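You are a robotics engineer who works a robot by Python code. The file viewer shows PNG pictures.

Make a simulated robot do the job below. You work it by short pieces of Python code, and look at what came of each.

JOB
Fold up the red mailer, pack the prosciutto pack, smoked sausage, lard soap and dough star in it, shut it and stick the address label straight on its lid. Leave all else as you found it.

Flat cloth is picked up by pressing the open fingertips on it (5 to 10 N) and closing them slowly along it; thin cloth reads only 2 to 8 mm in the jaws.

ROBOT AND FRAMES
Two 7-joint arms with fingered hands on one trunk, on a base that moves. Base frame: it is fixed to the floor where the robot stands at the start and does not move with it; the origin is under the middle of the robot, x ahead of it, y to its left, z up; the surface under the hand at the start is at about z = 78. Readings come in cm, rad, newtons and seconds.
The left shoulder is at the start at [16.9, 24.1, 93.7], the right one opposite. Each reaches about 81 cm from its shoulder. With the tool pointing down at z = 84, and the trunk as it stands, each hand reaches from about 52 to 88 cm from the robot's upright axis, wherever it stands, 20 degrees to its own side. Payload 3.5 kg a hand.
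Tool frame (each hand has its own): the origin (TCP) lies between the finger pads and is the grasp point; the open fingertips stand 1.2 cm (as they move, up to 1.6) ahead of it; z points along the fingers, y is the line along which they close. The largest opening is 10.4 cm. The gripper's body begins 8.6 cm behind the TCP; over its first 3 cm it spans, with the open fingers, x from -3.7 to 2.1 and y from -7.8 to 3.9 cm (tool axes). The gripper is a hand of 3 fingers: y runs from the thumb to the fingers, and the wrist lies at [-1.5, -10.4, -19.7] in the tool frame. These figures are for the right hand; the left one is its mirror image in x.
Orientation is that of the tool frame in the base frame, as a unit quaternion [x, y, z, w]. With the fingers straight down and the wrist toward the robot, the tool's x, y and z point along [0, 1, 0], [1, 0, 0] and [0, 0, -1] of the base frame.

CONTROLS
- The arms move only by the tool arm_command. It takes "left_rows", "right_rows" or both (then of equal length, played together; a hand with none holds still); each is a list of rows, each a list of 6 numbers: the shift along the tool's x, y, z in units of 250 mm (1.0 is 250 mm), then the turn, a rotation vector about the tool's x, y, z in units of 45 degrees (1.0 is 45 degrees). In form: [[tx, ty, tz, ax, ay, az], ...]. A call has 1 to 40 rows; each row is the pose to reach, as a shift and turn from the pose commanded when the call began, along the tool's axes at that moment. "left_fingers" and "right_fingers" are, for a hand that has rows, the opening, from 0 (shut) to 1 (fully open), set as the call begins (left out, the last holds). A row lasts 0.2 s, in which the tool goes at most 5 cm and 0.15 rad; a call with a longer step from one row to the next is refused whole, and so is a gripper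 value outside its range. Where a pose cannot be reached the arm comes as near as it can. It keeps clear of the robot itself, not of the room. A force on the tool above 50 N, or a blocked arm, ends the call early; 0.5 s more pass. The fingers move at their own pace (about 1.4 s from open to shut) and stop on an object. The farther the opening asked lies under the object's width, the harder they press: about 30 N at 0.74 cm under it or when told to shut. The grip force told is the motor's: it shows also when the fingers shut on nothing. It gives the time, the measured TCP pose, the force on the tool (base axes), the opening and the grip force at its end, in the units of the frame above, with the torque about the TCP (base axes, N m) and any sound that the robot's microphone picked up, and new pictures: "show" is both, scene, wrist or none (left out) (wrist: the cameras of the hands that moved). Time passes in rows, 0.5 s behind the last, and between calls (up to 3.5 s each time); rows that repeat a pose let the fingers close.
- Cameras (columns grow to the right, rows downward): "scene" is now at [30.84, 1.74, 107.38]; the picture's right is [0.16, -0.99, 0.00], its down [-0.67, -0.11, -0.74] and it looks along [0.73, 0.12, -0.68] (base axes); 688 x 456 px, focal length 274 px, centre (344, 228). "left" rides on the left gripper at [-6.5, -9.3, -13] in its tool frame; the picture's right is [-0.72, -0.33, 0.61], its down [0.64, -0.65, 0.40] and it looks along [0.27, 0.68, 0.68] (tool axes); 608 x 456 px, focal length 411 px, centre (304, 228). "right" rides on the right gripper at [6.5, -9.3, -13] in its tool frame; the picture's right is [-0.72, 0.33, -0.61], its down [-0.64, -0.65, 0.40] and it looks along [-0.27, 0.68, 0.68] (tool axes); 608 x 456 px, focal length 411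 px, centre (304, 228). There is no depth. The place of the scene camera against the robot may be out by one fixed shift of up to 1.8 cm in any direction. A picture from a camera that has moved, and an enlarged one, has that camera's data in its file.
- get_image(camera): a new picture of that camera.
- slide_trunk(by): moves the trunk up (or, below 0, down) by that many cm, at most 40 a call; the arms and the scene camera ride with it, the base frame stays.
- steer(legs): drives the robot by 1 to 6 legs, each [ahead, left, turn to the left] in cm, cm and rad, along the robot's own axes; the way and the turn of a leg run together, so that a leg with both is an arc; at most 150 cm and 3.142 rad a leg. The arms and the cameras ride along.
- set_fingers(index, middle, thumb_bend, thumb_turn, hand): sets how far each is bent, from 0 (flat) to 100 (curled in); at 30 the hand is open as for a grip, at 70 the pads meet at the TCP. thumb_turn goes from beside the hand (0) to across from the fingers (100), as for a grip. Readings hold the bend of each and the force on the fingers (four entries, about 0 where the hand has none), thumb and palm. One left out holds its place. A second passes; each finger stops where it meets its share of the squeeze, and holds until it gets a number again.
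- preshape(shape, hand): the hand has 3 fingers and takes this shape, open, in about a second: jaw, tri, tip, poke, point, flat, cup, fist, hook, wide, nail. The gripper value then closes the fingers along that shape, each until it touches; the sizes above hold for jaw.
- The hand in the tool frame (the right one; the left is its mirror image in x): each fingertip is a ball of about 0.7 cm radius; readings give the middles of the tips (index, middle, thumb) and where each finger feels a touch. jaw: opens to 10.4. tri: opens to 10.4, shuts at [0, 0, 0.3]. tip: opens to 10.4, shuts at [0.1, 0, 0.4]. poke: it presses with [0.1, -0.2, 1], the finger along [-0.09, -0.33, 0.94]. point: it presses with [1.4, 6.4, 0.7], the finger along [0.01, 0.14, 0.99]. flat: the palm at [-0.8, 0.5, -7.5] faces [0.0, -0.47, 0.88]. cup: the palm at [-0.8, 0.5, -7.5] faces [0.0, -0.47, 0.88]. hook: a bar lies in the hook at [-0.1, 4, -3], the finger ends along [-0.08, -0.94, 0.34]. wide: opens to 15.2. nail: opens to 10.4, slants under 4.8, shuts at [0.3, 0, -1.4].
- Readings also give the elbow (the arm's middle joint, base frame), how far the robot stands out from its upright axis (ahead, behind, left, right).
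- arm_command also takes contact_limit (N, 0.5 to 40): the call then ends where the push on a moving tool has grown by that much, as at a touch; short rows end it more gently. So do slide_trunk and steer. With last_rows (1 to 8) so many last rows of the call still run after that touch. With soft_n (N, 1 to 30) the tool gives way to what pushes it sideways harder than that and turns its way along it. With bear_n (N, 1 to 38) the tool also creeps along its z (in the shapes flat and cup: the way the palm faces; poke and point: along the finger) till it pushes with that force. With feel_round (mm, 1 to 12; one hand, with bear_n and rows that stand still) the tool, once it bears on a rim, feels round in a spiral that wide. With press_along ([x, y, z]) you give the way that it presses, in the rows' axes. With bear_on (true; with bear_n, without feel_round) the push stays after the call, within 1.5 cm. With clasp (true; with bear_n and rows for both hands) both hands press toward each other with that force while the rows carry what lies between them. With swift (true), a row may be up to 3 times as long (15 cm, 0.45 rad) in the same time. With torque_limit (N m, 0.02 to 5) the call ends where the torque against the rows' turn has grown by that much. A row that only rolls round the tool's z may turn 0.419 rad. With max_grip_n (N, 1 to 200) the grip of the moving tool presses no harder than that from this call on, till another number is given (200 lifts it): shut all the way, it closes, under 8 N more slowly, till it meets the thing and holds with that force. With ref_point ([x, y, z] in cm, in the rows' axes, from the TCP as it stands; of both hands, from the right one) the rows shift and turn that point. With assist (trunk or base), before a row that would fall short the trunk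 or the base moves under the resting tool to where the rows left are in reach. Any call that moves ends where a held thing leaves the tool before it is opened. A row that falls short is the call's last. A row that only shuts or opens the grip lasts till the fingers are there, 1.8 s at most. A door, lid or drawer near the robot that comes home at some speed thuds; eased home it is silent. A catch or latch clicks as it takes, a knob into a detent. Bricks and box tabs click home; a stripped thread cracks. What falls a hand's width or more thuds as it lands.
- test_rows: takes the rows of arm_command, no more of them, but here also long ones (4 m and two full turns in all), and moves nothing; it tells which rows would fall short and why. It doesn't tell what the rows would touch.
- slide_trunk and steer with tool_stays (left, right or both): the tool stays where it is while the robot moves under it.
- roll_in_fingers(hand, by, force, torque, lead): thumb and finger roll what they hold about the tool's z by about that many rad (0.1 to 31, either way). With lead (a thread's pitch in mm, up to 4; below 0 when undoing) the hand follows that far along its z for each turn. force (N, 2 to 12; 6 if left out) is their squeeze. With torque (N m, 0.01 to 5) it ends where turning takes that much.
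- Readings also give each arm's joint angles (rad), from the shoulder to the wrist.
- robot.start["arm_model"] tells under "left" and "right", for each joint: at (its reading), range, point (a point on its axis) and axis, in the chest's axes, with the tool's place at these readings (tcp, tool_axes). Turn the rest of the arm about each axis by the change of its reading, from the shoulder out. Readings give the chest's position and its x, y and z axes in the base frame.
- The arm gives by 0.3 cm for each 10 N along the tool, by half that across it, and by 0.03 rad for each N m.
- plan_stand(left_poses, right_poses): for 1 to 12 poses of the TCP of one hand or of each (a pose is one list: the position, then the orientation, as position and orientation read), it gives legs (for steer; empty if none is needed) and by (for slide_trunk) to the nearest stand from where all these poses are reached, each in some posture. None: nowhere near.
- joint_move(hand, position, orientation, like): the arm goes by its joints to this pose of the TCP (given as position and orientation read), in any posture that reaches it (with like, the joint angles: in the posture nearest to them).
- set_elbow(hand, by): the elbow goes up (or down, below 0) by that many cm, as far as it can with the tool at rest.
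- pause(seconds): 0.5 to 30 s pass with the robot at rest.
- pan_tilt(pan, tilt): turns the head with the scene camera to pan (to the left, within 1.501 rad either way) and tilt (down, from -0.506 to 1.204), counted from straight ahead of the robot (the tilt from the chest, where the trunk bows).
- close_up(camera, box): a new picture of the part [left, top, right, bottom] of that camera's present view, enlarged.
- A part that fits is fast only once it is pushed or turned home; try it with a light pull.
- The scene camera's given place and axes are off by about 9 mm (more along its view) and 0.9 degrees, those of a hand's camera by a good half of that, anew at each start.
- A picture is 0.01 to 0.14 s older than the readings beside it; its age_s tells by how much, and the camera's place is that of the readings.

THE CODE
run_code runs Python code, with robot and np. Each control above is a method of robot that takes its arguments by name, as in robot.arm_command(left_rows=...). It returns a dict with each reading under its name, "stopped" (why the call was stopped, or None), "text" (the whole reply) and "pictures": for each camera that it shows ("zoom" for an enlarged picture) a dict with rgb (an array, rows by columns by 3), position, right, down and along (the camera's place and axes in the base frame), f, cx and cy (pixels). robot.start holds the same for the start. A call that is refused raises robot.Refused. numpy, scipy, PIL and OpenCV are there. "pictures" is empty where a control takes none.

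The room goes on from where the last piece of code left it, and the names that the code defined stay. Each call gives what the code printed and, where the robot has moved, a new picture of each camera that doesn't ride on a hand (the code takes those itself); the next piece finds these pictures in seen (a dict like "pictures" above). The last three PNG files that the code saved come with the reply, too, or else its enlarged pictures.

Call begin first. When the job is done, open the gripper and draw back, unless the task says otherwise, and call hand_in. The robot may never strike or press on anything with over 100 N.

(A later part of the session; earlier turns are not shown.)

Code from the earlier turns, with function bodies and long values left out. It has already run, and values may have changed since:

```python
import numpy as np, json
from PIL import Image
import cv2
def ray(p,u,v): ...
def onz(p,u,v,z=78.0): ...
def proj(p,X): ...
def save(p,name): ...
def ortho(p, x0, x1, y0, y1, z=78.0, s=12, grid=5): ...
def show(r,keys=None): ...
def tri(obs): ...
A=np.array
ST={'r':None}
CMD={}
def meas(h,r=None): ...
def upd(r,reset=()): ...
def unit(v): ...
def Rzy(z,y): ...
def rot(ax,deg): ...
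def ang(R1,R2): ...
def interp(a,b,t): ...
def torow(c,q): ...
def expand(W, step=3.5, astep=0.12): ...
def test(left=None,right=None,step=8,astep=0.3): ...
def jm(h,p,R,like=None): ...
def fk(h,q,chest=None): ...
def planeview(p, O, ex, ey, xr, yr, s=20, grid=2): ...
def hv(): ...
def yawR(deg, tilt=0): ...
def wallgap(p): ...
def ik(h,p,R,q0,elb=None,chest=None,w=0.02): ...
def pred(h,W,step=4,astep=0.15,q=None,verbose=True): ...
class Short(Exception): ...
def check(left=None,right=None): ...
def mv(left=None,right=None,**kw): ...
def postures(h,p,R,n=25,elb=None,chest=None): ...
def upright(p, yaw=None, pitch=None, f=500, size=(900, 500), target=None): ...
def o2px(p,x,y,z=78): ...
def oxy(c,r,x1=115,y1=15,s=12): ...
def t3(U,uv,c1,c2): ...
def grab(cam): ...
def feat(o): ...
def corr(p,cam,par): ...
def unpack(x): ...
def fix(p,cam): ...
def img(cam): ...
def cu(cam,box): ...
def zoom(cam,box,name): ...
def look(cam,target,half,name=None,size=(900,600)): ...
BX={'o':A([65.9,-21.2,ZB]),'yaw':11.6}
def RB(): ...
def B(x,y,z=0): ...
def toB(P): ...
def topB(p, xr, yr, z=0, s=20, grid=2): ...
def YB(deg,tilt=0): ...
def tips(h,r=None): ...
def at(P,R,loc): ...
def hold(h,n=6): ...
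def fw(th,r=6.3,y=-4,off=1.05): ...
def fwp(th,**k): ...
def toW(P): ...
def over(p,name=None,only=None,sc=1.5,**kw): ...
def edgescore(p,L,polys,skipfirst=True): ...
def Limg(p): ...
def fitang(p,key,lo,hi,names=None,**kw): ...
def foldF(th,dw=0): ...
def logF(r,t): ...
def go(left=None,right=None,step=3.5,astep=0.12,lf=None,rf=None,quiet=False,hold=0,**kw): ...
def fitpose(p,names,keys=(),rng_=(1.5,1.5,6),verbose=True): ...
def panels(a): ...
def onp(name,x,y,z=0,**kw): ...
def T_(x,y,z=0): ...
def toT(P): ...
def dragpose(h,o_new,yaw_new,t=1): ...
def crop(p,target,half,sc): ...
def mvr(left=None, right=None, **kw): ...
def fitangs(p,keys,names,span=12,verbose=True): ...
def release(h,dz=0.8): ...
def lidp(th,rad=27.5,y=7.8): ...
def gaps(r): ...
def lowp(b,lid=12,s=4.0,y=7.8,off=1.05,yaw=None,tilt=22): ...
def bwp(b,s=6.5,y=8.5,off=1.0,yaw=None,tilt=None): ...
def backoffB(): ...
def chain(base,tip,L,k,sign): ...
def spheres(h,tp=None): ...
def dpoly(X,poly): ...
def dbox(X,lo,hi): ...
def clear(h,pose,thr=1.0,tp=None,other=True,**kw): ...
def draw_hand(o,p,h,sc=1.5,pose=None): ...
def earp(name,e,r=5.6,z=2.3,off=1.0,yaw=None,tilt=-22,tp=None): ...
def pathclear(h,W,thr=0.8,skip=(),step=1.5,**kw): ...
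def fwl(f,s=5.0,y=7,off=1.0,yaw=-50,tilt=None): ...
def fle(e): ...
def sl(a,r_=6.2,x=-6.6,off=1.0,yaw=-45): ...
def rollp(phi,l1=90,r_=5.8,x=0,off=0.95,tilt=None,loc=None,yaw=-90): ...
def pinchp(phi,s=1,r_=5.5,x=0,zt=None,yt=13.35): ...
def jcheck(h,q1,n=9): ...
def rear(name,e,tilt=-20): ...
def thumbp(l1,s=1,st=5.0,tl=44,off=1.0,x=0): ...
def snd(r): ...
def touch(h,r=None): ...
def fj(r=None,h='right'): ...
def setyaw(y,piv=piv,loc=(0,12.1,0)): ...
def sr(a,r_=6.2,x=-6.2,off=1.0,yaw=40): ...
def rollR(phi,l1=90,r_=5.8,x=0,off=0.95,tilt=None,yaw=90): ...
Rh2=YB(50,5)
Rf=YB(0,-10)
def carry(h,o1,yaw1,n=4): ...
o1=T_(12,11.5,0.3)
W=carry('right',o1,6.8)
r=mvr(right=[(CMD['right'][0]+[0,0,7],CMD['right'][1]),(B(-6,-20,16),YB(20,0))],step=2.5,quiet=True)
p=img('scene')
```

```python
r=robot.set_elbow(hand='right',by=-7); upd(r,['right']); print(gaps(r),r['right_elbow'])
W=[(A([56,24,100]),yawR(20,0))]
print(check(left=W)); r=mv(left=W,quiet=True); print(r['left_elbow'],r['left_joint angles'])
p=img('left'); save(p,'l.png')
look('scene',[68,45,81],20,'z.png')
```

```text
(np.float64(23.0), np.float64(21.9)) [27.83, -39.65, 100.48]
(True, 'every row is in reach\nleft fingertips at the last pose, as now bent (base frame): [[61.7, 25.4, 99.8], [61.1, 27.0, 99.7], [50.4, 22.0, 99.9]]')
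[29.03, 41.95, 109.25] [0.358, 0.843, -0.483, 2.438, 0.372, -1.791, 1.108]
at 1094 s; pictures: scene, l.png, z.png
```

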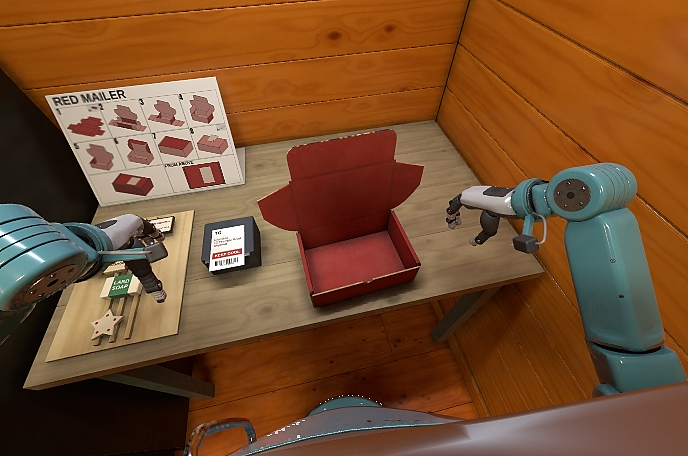

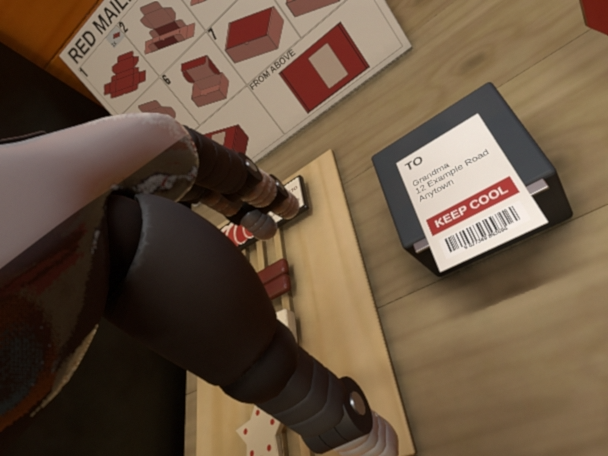

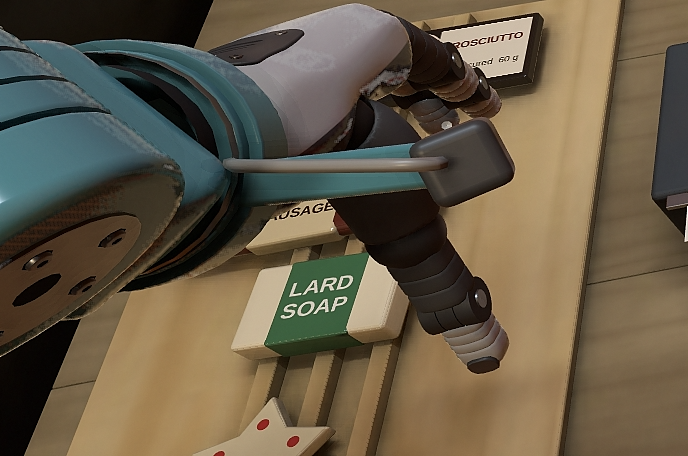

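```python
W=[(A([56,14,100]),yawR(20,0)),(A([62,16,102]),yawR(55,0))]
print(check(left=W)); print(pathclear('left',W,3))
W=[(A([50,10,98]),yawR(-30,0))]
print(check(left=W)); print(pathclear('left',W,3))
r=robot.pan_tilt(pan=0.6,tilt=0.95); upd(r)
print(r['chest position'])
```

```text
(True, 'every row is in reach\nleft fingertips at the last pose, as now bent (base frame): [[65.8, 20.5, 101.8], [64.4, 21.5, 101.7], [58.6, 11.2, 101.9]]')
{}
(False, 'left hand would fall short: row 3, 4, 5 (row 3: joint 4 at its end (1 is at the shoulder); short by 3.1 cm and 0.175 rad; the last pose is in reach with the trunk moved by 5.0 cm; with assist the robot looks for a place from which the rows are in reach)\nleft fingertips at the last pose, as now bent (base frame): [[54.8, 6.5, 97.8], [55.6, 8.0, 97.7], [44.8, 12.9, 97.9]]')
{}
[21.17, -4.39, 128.75]
at 1095 s; pictures: scene
```

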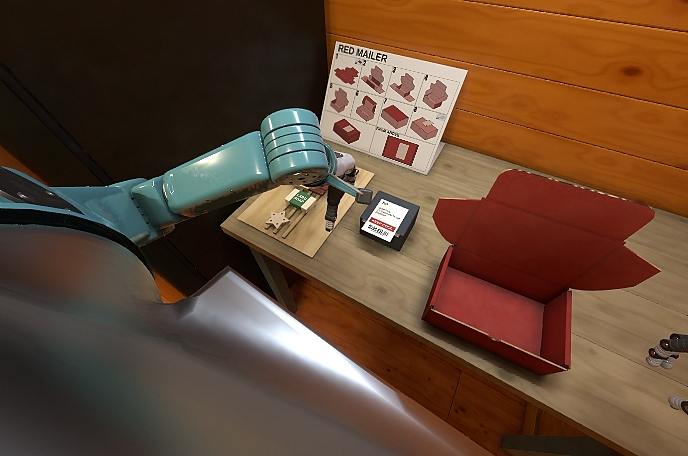

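```python
W=[(A([60,20,100]),yawR(40,0)),(A([63,22,100]),yawR(75,0))]
print(check(left=W)); pred('left',W)
W2=[(A([60,30,97]),yawR(10,0)),(A([58,42,97]),yawR(10,0))]
print(check(left=W2)); pred('left',W2)
p=img('scene'); 
for uv in [(221,227),(160,302),(240,290)]: print(onz(p,*uv,78),onz(p,*uv,0))
```

```text
(True, 'every row is in reach\nleft fingertips at the last pose, as now bent (base frame): [[65.1, 27.5, 99.8], [63.4, 28.0, 99.7], [61.4, 16.3, 99.9]]')
left err 0.00 0.000 wall 70.6 q [ 1.42  0.66 -1.58  1.89  0.95 -2.    2.44] elb [ 46.16  37.07 122.77] wrist [ 58.84  12.31 119.73]
(True, 'every row is in reach\nleft fingertips at the last pose, as now bent (base frame): [[63.9, 42.4, 96.8], [63.6, 44.1, 96.7], [52.1, 41.0, 96.9]]')
left err 0.00 0.000 wall 85.4 q [-0.26  1.27  0.13  2.03  0.84 -0.96  0.65] elb [ 20.48  48.6  119.54] wrist [ 47.45  41.68 116.72]
[44.13 57.74 78.  ] [ 63.32 128.9    0.  ]
[21.53 51.27 78.  ] [ 12.13 114.27   0.  ]
[34.89 38.53 78.  ] [42.4  85.39  0.  ]
at 1095 s; pictures: scene
```

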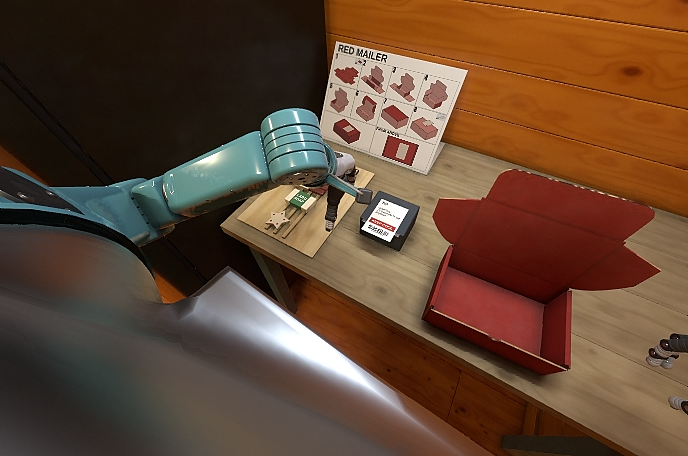

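```python
W=[(A([55,18,94]),yawR(-15,0)),(A([55,12,86]),yawR(-40,5))]
print(check(left=W),pathclear('left',W,2))
r=mv(left=W,quiet=True,lf=0.3); print(r['left_elbow'])
r=robot.pan_tilt(pan=0.85,tilt=0.85); upd(r)
Z1=look('scene',[54,43,81],13,'z1.png'); Z2=look('scene',[72,45,81],13,'z2.png'); S1=img('scene')
```

```text
(True, 'every row is in reach\nleft fingertips at the last pose, as now bent (base frame): [[59.1, 7.8, 86.3], [60.2, 9.0, 86.2], [50.5, 15.8, 85.4]]') {}
[27.54, 41.06, 107.89]
at 1099 s; pictures: scene, z1.png, z2.png
```

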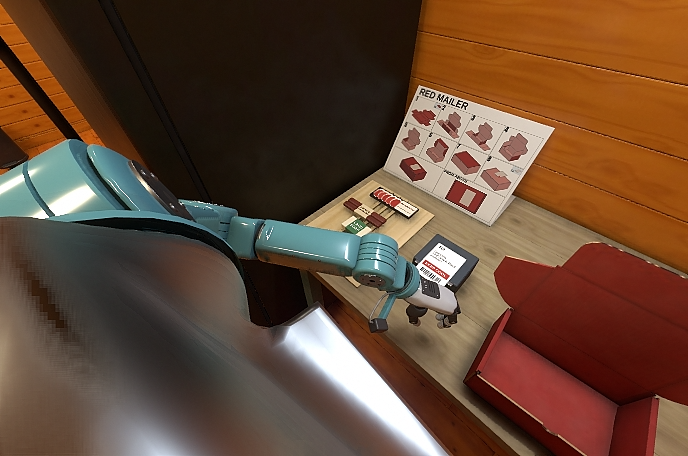

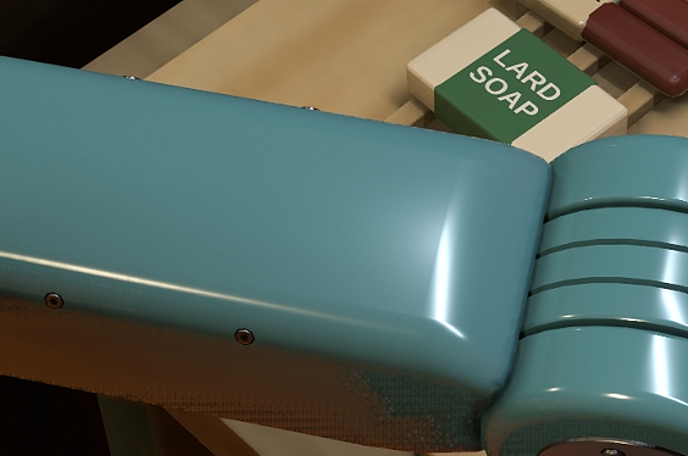

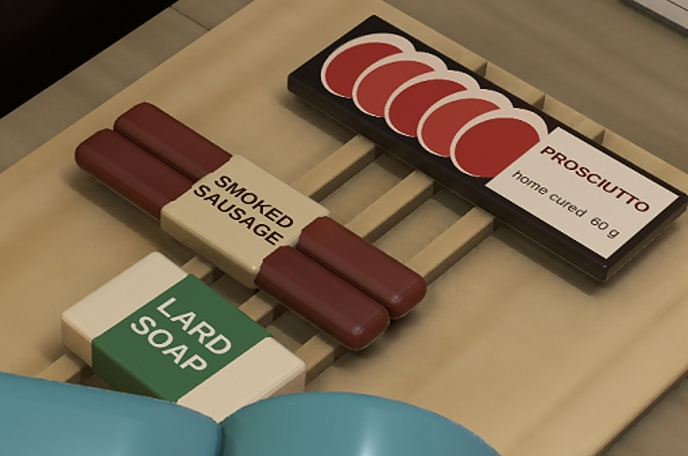

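```python
for uv in [(408,77),(420,5),(383,165),(300,222),(205,195),(95,5)]:
    o,d=ray(S1,*uv); print(uv,[ (o+d*(y-o[1])/d[1]).round(0).tolist() for y in (60,65,70)])
print(toT(onz(S1,300,222,78)),toT(onz(S1,383,167,78)))
print(fk('left',ST['r']['left_joint angles'])[2])
```

```text
(408, 77) [[95.0, 60.0, 111.0], [101.0, 65.0, 108.0], [107.0, 70.0, 106.0]]
(420, 5) [[96.0, 60.0, 127.0], [102.0, 65.0, 126.0], [108.0, 70.0, 125.0]]
(383, 165) [[89.0, 60.0, 83.0], [94.0, 65.0, 78.0], [99.0, 70.0, 73.0]]
(300, 222) [[53.0, 60.0, 78.0], [55.0, 65.0, 72.0], [58.0, 70.0, 66.0]]
(205, 195) [[32.0, 60.0, 101.0], [32.0, 65.0, 97.0], [32.0, 70.0, 93.0]]
(95, 5) [[30.0, 60.0, 134.0], [31.0, 65.0, 133.0], [31.0, 70.0, 133.0]]
[ 8.57 82.73  0.  ] [49.34 82.66  0.  ]
[[ 22.33  13.04 128.61]
 [ 22.    19.73 128.61]
 [ 23.    26.52 122.71]
 [ 27.6   41.04 107.82]
 [ 34.68  35.4  105.41]
 [ 46.73  20.81 104.95]
 [ 49.55  18.46 100.86]]
at 1099 s; pictures: none, as the robot has not moved
```

```python
def cabgap(p): return 84-toT(A(p,float))[...,1]
def lg(r=None):
    r=r or ST['r']; P,R,pts=fk('left',r['left_joint angles']); return 'cab elb %.1f wrist %.1f'%(cabgap(pts[3]),cabgap(pts[5]))
r=robot.set_elbow(hand='left',by=-5); upd(r,['left']); print(r['left_elbow'],lg())
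W=[(A([56,18,95]),yawR(-15,0)),(A([62,34,96]),yawR(0,0)),(A([66,46,95]),yawR(0,-5))]
print(check(left=W),pathclear('left',W,3)); q=pred('left',W)
r=mv(left=W,quiet=True); print(r['left_elbow'],lg())
L1_=img('left'); save(upright(L1_,f=600,size=(1000,800),target=[68,44,81]),'l.png')
```

```text
[23.28, 36.31, 103.18] cab elb 21.1 wrist 39.0
(True, 'every row is in reach\nleft fingertips at the last pose, as now bent (base frame): [[68.2, 45.6, 94.5], [68.2, 47.3, 94.6], [63.5, 46.2, 95.0]]') {}
left err 0.00 0.000 wall 78.9 q [ 0.41  0.82 -0.    1.48  0.87 -1.28 -0.12] elb [ 30.36  42.27 110.15] wrist [ 57.31  47.51 115.56]
[30.19, 42.67, 110.53] cab elb 15.5 wrist 13.5
at 1103 s; pictures: scene, l.png
```

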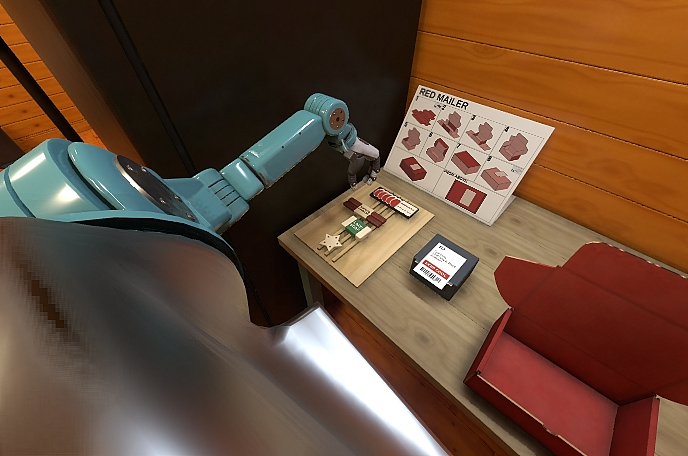

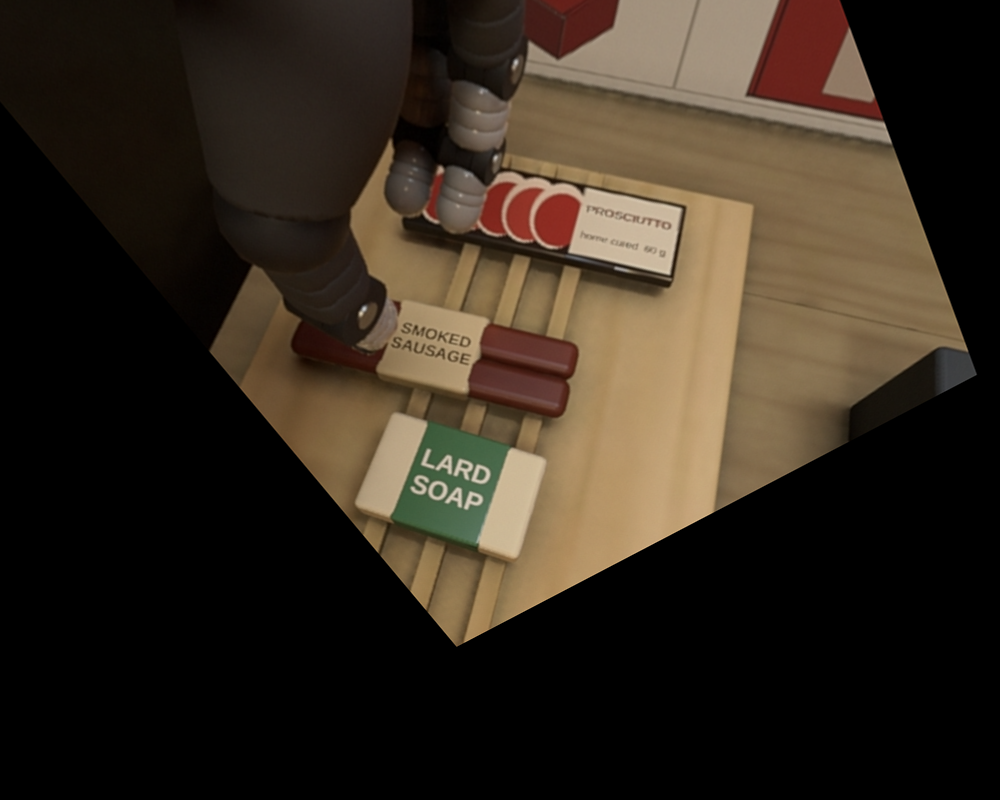

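```python
Za=look('scene',[72,44,81],12); Zb=look('scene',[57,42,81],12); La=look('left',[71,43,81],11,size=(1000,800))
def big(p,name,sc=1.5):
    Image.fromarray(cv2.resize(p['rgb'],None,fx=sc,fy=sc,interpolation=cv2.INTER_CUBIC)).save(name)
big(Za,'za.png'); big(Zb,'zb.png'); save(La,'la.png')
```

```text
at 1103 s; pictures: za.png, zb.png, la.png
```

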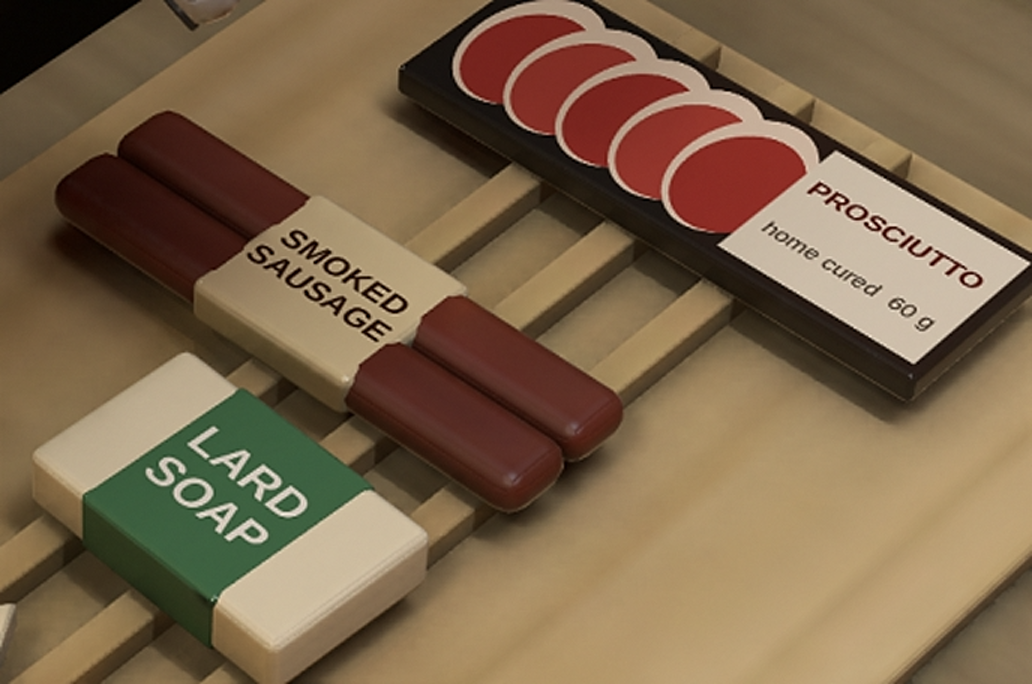

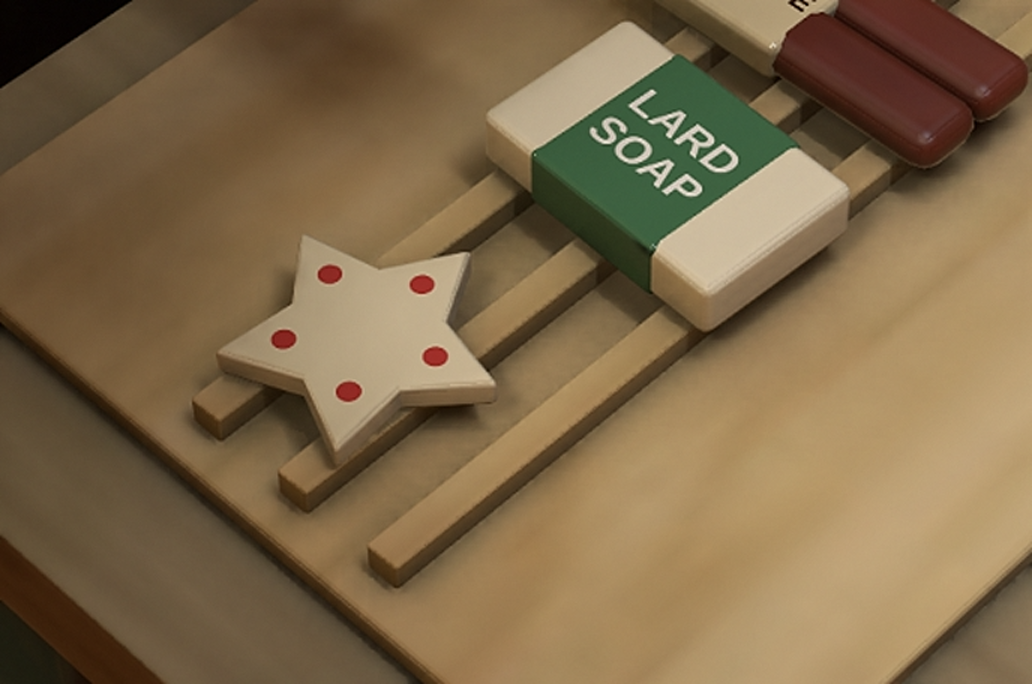

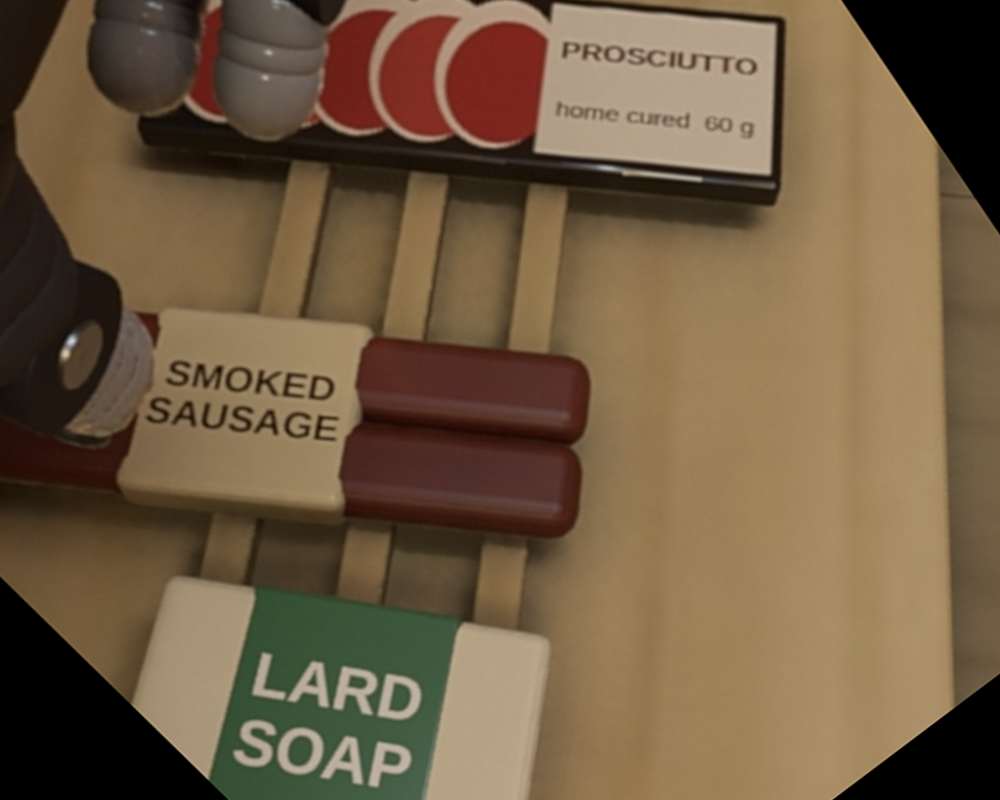

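```python
k=1/1.5
for nm,a,b in [('pro lbl FL',(719,245),(534,151)),('pro lbl FR',(912,364),(771,175)),('pro lbl BL',(837,151),(553,3)),('pro bottom FR',(910,402),(775,206)),('soap band BL',(243,389),(256,589)),('soap band BR',(372,491),(461,623)),('saus S',(283,238),(170,372)),('rail R under pro',(703,278),(528,184)),('rail L under pro',(516,162),(293,161))]:
    X,e=tri([(Za,a[0]*k,a[1]*k),(La,*b)]); print(nm,X.round(2),e)
```

```text
pro lbl FL [78.17 43.82 80.63] [array([-2.6,  2.3]), array([ 1.7, -4.7])]
pro lbl FR [78.7  38.07 80.76] [array([-2.3,  2.2]), array([ 1.5, -4.3])]
pro lbl BL [82.95 44.42 80.54] [array([-1.5,  1.9]), array([ 0.7, -3.4])]
pro bottom FR [78.52 37.78 79.83] [array([-2.6,  2.4]), array([ 1.8, -4.7])]
soap band BL [65.46 46.61 81.73] [array([-3.6,  0.3]), array([ 4.9, -3.9])]
soap band BR [65.78 42.48 81.56] [array([-3. ,  0.7]), array([ 3.5, -3.7])]
saus S [69.9  50.22 81.18] [array([-0.5,  0.1]), array([ 0.7, -0.6])]
rail R under pro [77.83 43.87 79.7 ] [array([-2.6,  2.2]), array([ 1.9, -4.6])]
rail L under pro [77.14 49.78 79.71] [array([-3.,  2.]), array([ 2.4, -4.8])]
at 1103 s; pictures: none, as the robot has not moved
```

```python
Pa=look('scene',[80,45,81],11); Lp=look('left',[80,45,81],10,size=(1000,800))
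o1=np.vstack([ortho(Pa,75,85,35,56,z=80.65,s=36,grid=2),ortho(Lp,75,85,35,56,z=80.65,s=36,grid=2)])
Image.fromarray(o1).save('o1.png')
o2=np.hstack([ortho(Za,58,74,38,57,z=81.6,s=30,grid=2),ortho(L1_,58,74,38,57,z=81.6,s=30,grid=2)])
Image.fromarray(o2).save('o2.png')
Image.fromarray(ortho(Zb,46,58,38,50,z=80.6,s=50,grid=2)).save('o3.png')
```

```text
at 1103 s; pictures: o1.png, o2.png, o3.png
```

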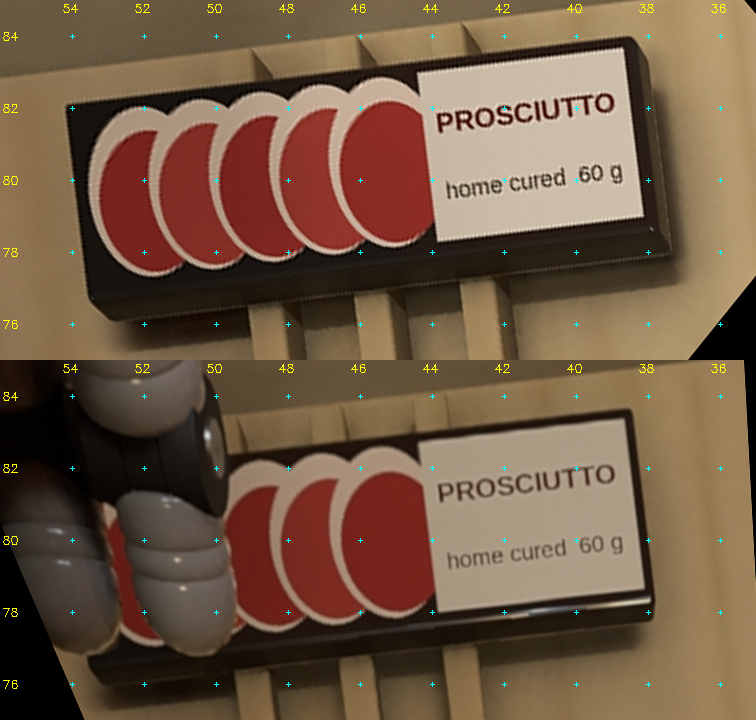

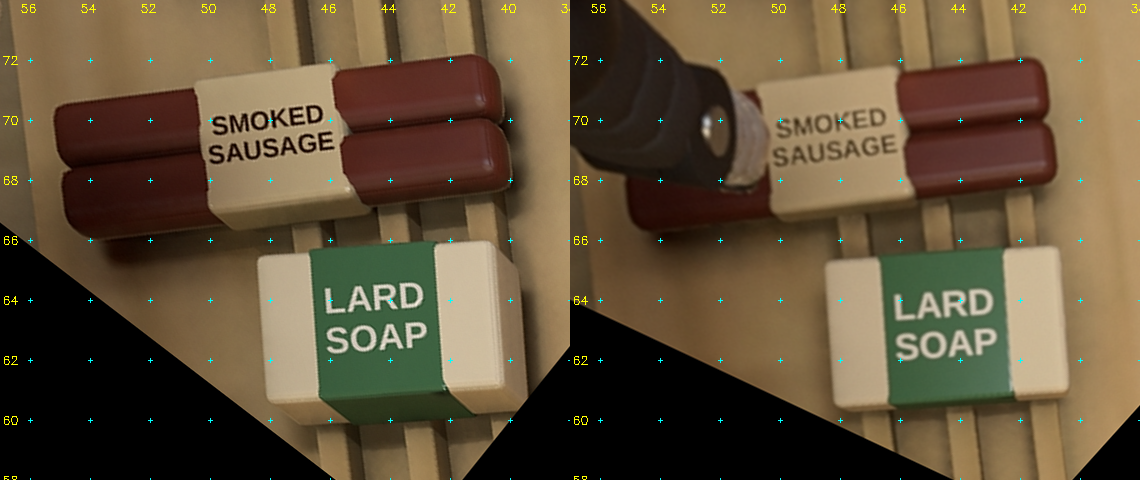

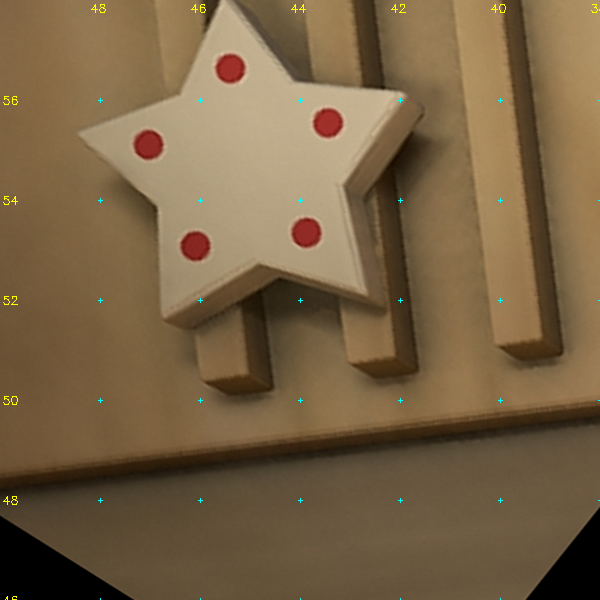

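```python
Image.fromarray(np.hstack([ortho(S1,72,100,30,60,z=78,s=18,grid=2),ortho(L1_,72,100,30,60,z=78,s=18,grid=2)])).save('o1.png')
G={'pro':(A([80.2,45.97]),6.7),'sau':(A([69.35,47.9]),6.8),'soap':(A([63.2,44.4]),3.5),'star':(A([54.7,45.05]),0)}
def tst(W,h='left'):
    ok,t=check(**{h:W}); q=pred(h,W,verbose=False); P,R,pts=fk(h,q); print(ok,'' if ok else t,'q',q.round(2),'elb',pts[3].round(0),'cab %.0f %.0f'%(cabgap(pts[3]),cabgap(pts[5])))
tst([(A([80.2,46,88]),yawR(6.7)),(A([80.2,46,81]),yawR(6.7))])
tst([(A([63.2,44.4,88]),yawR(93.5)),(A([63.2,44.4,81]),yawR(93.5))])
tst([(A([60,30,96]),yawR(6.7)),(B(0,0,14),YB(0)),(B(1.7,0,1.2),YB(0))])
tst([(A([60,30,96]),yawR(6.7)),(B(0,3,14),YB(-90)),(B(-1,2.5,1.2),YB(-90))])
```

```text
False left hand would fall short: row 5, 6 (row 5: the arm is stretched; short by 3.6 cm and 0.0 rad; the last pose is in reach with the trunk moved by -15.0 cm; with assist the robot looks for a place from which the rows are in reach)
left fingertips at the last pose, as now bent (base frame): [[82.5, 45.9, 80.7], [82.3, 47.6, 80.8], [77.8, 45.9, 80.8]] q [ 1.01  0.43 -0.35  0.2   0.93 -0.51 -0.55] elb [ 45.  32. 114.] cab 27 18
True  q [ 0.45  0.33 -0.07  1.2  -0.31 -1.55  1.53] elb [ 35.  30. 103.] cab 28 28
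True  q [ 0.56 -0.26 -0.92  1.   -0.36 -1.2   1.17] elb [ 37.  10. 104.] cab 48 71
True  q [ 0.66  0.   -0.83  1.05  0.92 -1.03 -0.91] elb [ 40.  18. 104.] cab 41 59
at 1103 s; pictures: scene, o1.png
```

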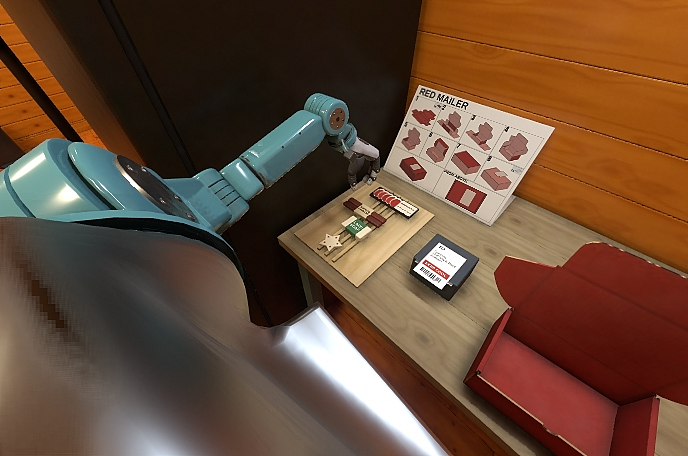

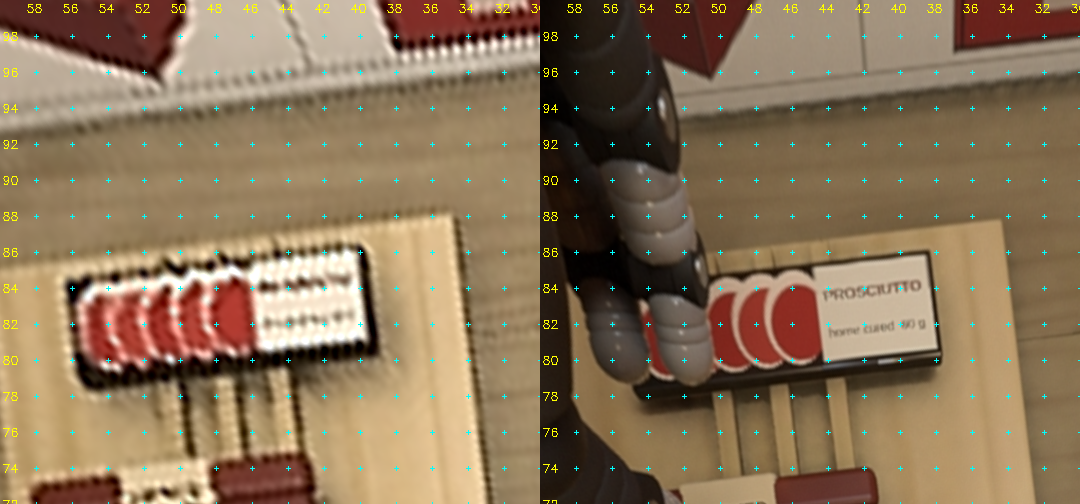

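```python
r=mv(left=(A([64,43,97]),yawR(5,0)),right=(B(-7,-23,18),YB(20,0)),quiet=True); print(gaps(r),lg())
r=robot.steer(legs=[[6.5,1.2,0]]); upd(r,['left','right']); show(r); print(r['robot x, y, heading'])
r=robot.slide_trunk(by=-3); upd(r,['left','right']); print(r['chest position'],gaps(r),lg(),toB(CMD['right'][0]))
tst([(A([80.2,46,88]),yawR(6.7)),(A([80.2,46,81]),yawR(6.7))])
tst([(A([63.2,44.4,88]),yawR(93.5)),(A([63.2,44.4,81]),yawR(93.5))])
tst([(A([60,30,96]),yawR(6.7)),(B(0,0,14),YB(0)),(B(1.7,0,1.2),YB(0))])
```

```text
(np.float64(20.7), np.float64(19.0)) cab elb 14.9 wrist 17.2
L p=[70.39 44.64 96.99] F=[ 0.1 -0.5 -0.5] w=3.19 ff=[0.  0.  0.  0.  0.1 0. ] elb=[ 32.6   44.33 109.4 ]
R p=[ 68.19 -32.5   96.13] F=[-0.1 -0.6 -0.1] w=3.62 ff=[0.  0.1 0.  0.  0.  0. ] elb=[ 36.07 -40.18 102.03]
stops so far: 1
[24.72, -3.18, 0.049]
[28.18, -2.83, 125.73] (np.float64(14.1), np.float64(19.8)) cab elb 12.6 wrist 16.3 [ -0.09 -22.71  14.85]
True  q [ 0.61  0.61 -0.22  0.99  0.72 -0.85 -0.13] elb [ 43.  39. 105.] cab 21 16
True  q [ 0.2   0.41 -0.04  1.66 -0.24 -1.77  1.53] elb [34. 33. 98.] cab 25 28
True  q [ 0.56 -0.14 -1.2   1.35 -0.24 -1.49  1.33] elb [ 43.  15. 100.] cab 44 71
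at 1107 s; pictures: scene
```

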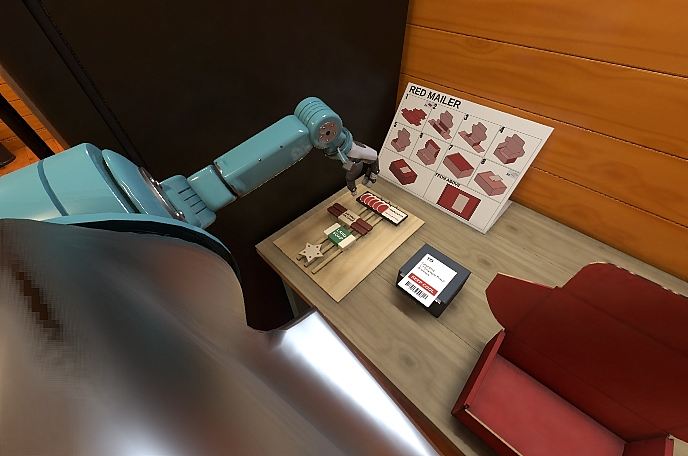

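```python
r=robot.set_elbow(hand='left',by=-6); upd(r,['left']); r=robot.set_elbow(hand='right',by=-4); upd(r,['right']); print(lg(),gaps(r))
def gp(c,yaw,z,loc=(0.12,0,0.33)): return at(A([c[0],c[1],z]),yawR(yaw),loc)
c,yw=G['pro']
r=mv(left=[gp(c,yw,90),gp(c,yw,84.5)],lf=0.66,quiet=True,hold=1); print(r['left_width'],r['left_fingertips'],lg())
Lp=look('left',[c[0],c[1],81],10,size=(1000,800)); Sp=look('scene',[c[0],c[1],81],10)
def mark(o,x1,y1,s,P,col=(255,0,255)):
    for q in P: cv2.drawMarker(o,(int((y1-q[1])*s),int((x1-q[0])*s)),col,cv2.MARKER_TILTED_CROSS,12,2)
    return o
o1=np.vstack([mark(ortho(p_,74,86,35,56,z=80.65,s=36,grid=2),86,56,36,tips('left')) for p_ in (Sp,Lp)]); Image.fromarray(o1).save('o1.png')
```

```text
cab elb 18.4 wrist 16.3 (np.float64(18.4), np.float64(19.8))
6.81 [[-0.67, 4.08, 0.39], [1.05, 4.1, 0.53], [0.05, -4.2, 0.3]] cab elb 22.6 wrist 16.6
at 1111 s; pictures: scene, o1.png
```

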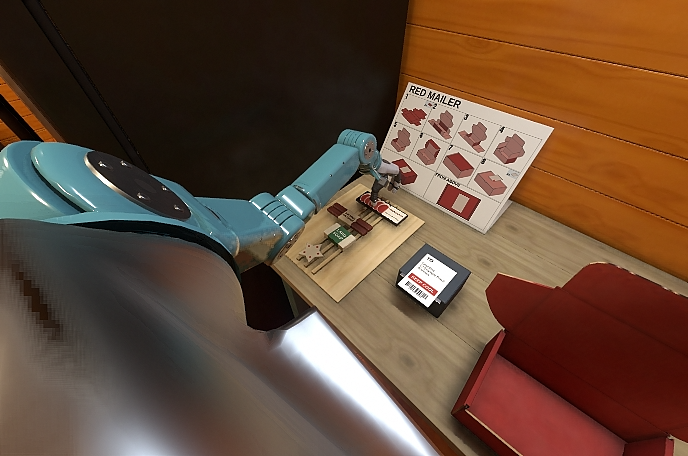

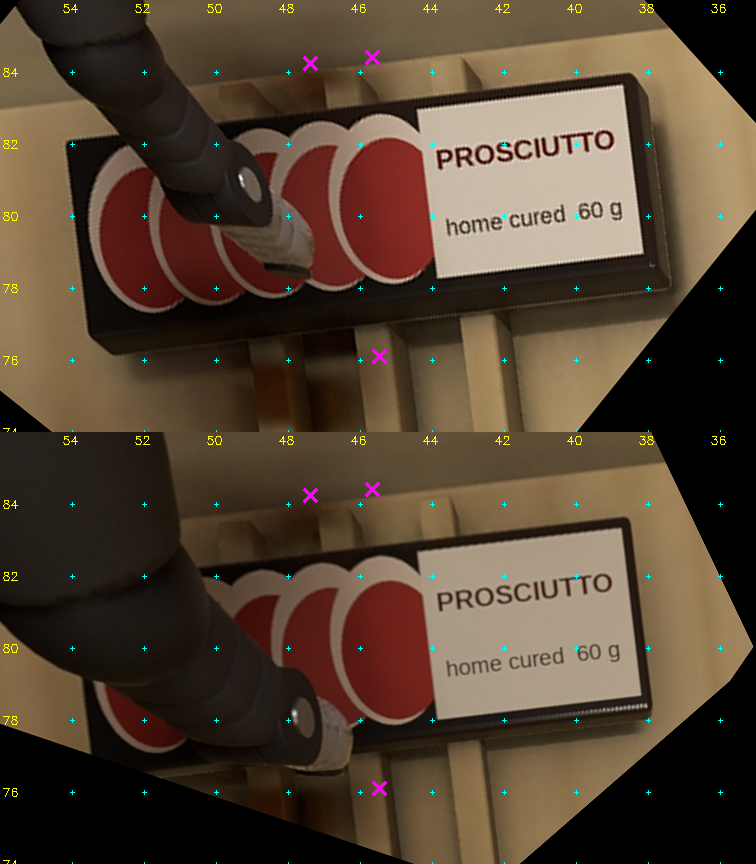

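```python
c=A([80.05,45.97]); 
r=mv(left=gp(c,yw,81.6),step=1,quiet=True)
r=go(left=gp(c,yw,80.1),step=0.2,contact_limit=2,quiet=True); print(tips('left').round(2),r['left_finger forces'])
zt=tips('left')[:,2].mean()
z=max(zt+0.08,80.3) if r['stopped'] else 80.3
r=mvr(left=gp(c,yw,z),hold=1,quiet=True)
r=mvr(left=CMD['left'],lf=0.0,max_grip_n=8,hold=9,quiet=True); print(r['left_width'],r['left_finger forces'],r['left_force'],tips('left').round(2), [toW(t).round(2) if t else None for t in touch('left')])
look('left',[c[0],c[1],81],9,'l.png')
```

```text
STOPPED: stopped in row 8 (left hand): the force on the tool changed by as much as was asked; the commanded pose now lies on the row's line, as far along as the tool got
L p=[80.02 45.79 80.94] F=[ 0.9 -0.4  1.9] w=6.81 ff=[0.  1.9 0.1 0.  0.  0. ] elb=[ 43.54  36.19 103.37]
R p=[ 68.42 -32.5   93.13] F=[-0.1  0.6 -0.1] w=3.62 ff=[0. 0. 0. 0. 0. 0.] elb=[ 35.45 -43.44 100.92]
left joints allow a turn about the tool's z of: [0.524, -1.571]
stops so far: 1
stopped in row 8 (left hand): the force on the tool changed by as much as was asked; the commanded pose now lies on the row's line, as far along as the tool got
[[84.15 45.59 80.55]
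 [83.98 47.3  80.41]
 [75.84 45.37 80.64]] [0.0, 1.9, 0.1, 0.0, 0.0, 0.0]
5.13 [5.0, 2.9, 0.0, 0.0, 7.8, 0.0] [-0.4, -0.7, -0.1] [[83.15 45.64 80.53]
 [82.99 47.31 80.42]
 [76.54 45.34 80.69]] [array([82.59, 45.55, 80.49]), array([82.54, 47.19, 80.46]), array([77.04, 45.33, 80.69])]
at 1117 s; pictures: scene, l.png
```

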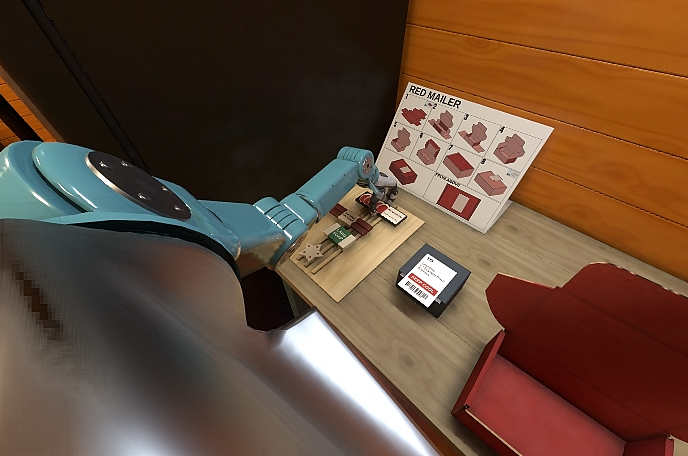

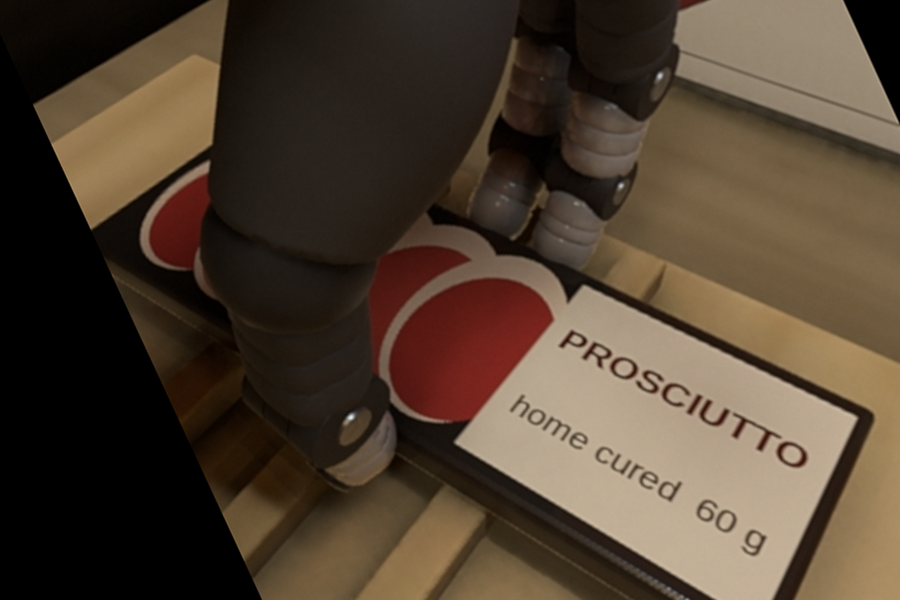

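```python
r=mvr(left=CMD['left'],lf=0.6,hold=3,quiet=True)
c=A([79.9,45.97])
q=at(A([c[0],c[1],80.15]),yawR(yw,2.5),(0.12,0,0.33))
r=go(left=at(A([c[0],c[1],80.8]),yawR(yw,2.5),(0.12,0,0.33)),quiet=True)
r=go(left=q,step=0.1,contact_limit=2,quiet=True); print(tips('left').round(2),r['left_finger forces'])
r=mvr(left=CMD['left'],lf=0.0,max_grip_n=9,hold=8,quiet=True); print(r['left_width'],r['left_finger forces'],r['left_force'],[toW(t).round(2) if t else None for t in touch('left')])
look('left',[c[0],c[1],81],7,'l.png')
```

```text
STOPPED: stopped in row 4 (left hand): the force on the tool changed by as much as was asked; the commanded pose now lies on the row's line, as far along as the tool got
L p=[79.79 45.88 81.05] F=[-0.8  0.4 -0.3] w=6.26 ff=[0.  0.  0.  0.1 0.4 0. ] elb=[ 42.48  36.28 102.96]
R p=[ 68.43 -32.5   93.13] F=[-0.5  0.3 -0.1] w=3.62 ff=[0. 0. 0. 0. 0. 0.] elb=[ 35.45 -43.44 100.92]
left joints allow a turn about the tool's z of: [0.524, -1.571]
stops so far: 1
stopped in row 4 (left hand): the force on the tool changed by as much as was asked; the commanded pose now lies on the row's line, as far along as the tool got
[[83.62 45.59 80.79]
 [83.48 47.38 80.85]
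 [75.97 45.39 80.63]] [0.0, 0.0, 0.0, 0.1, 0.4, 0.0]
5.04 [4.6, 3.4, 0.0, 0.0, 8.7, 0.1] [0.4, 0.3, 0.6] [array([82.54, 45.66, 80.64]), array([82.32, 47.31, 80.63]), array([76.82, 45.56, 80.56])]
at 1124 s; pictures: scene, l.png
```

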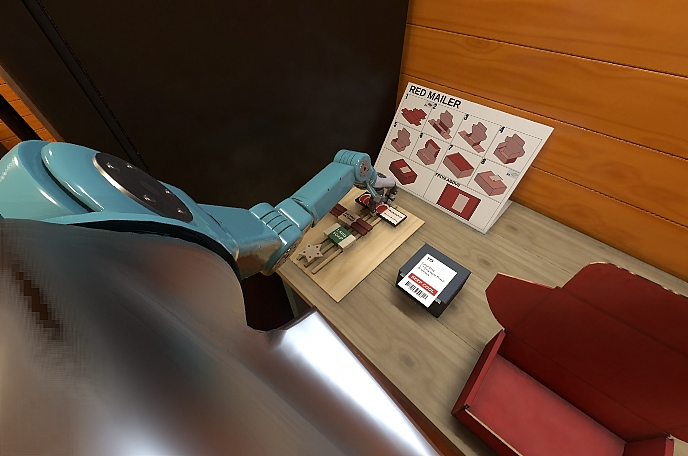

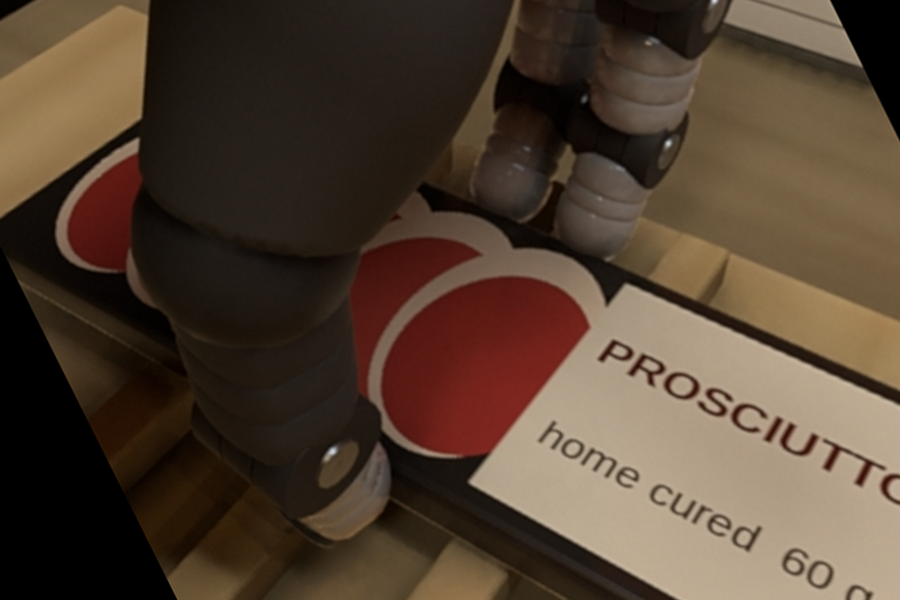

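```python
def creep(h,d,n,thr=0.8):
    for k in range(n):
        r=mvr(**{h:(CMD[h][0]+A(d),CMD[h][1])},quiet=True)
        if max(r[h+'_finger forces'])>thr: break
    return r
r=mvr(left=CMD['left'],lf=0.62,hold=3,quiet=True)
c=A([79.8,45.97])+yawR(yw)[:2,0]*-0.8
r=mvr(left=at(A([c[0],c[1],80.75]),yawR(yw,2.0),(0.12,0,0.33)),quiet=True)
r=creep('left',[0,0,-0.1],6); print(tips('left').round(2),r['left_finger forces'])
r=mvr(left=CMD['left'],lf=0.0,max_grip_n=10,hold=8,quiet=True); print(r['left_width'],r['left_finger forces'],r['left_force'],tips('left').round(2),[toW(t).round(2) if t else None for t in touch('left')])
look('left',[c[0],c[1],81],7,'l.png')
```

```text
[[83.93 44.87 80.58]
 [83.83 46.55 80.46]
 [76.05 44.52 80.29]] [0.1, 1.9, 0.0, 0.0, 0.0, 0.1]
5.1 [10.0, 3.2, 0.0, 0.0, 9.3, 0.1] [-0.2, 0.5, 3.8] [[83.25 44.81 80.48]
 [83.02 46.48 80.6 ]
 [76.66 44.65 80.24]] [array([83.16, 44.68, 80.15]), array([82.54, 46.44, 80.46]), array([77.18, 44.71, 80.34])]
at 1130 s; pictures: scene, l.png
```

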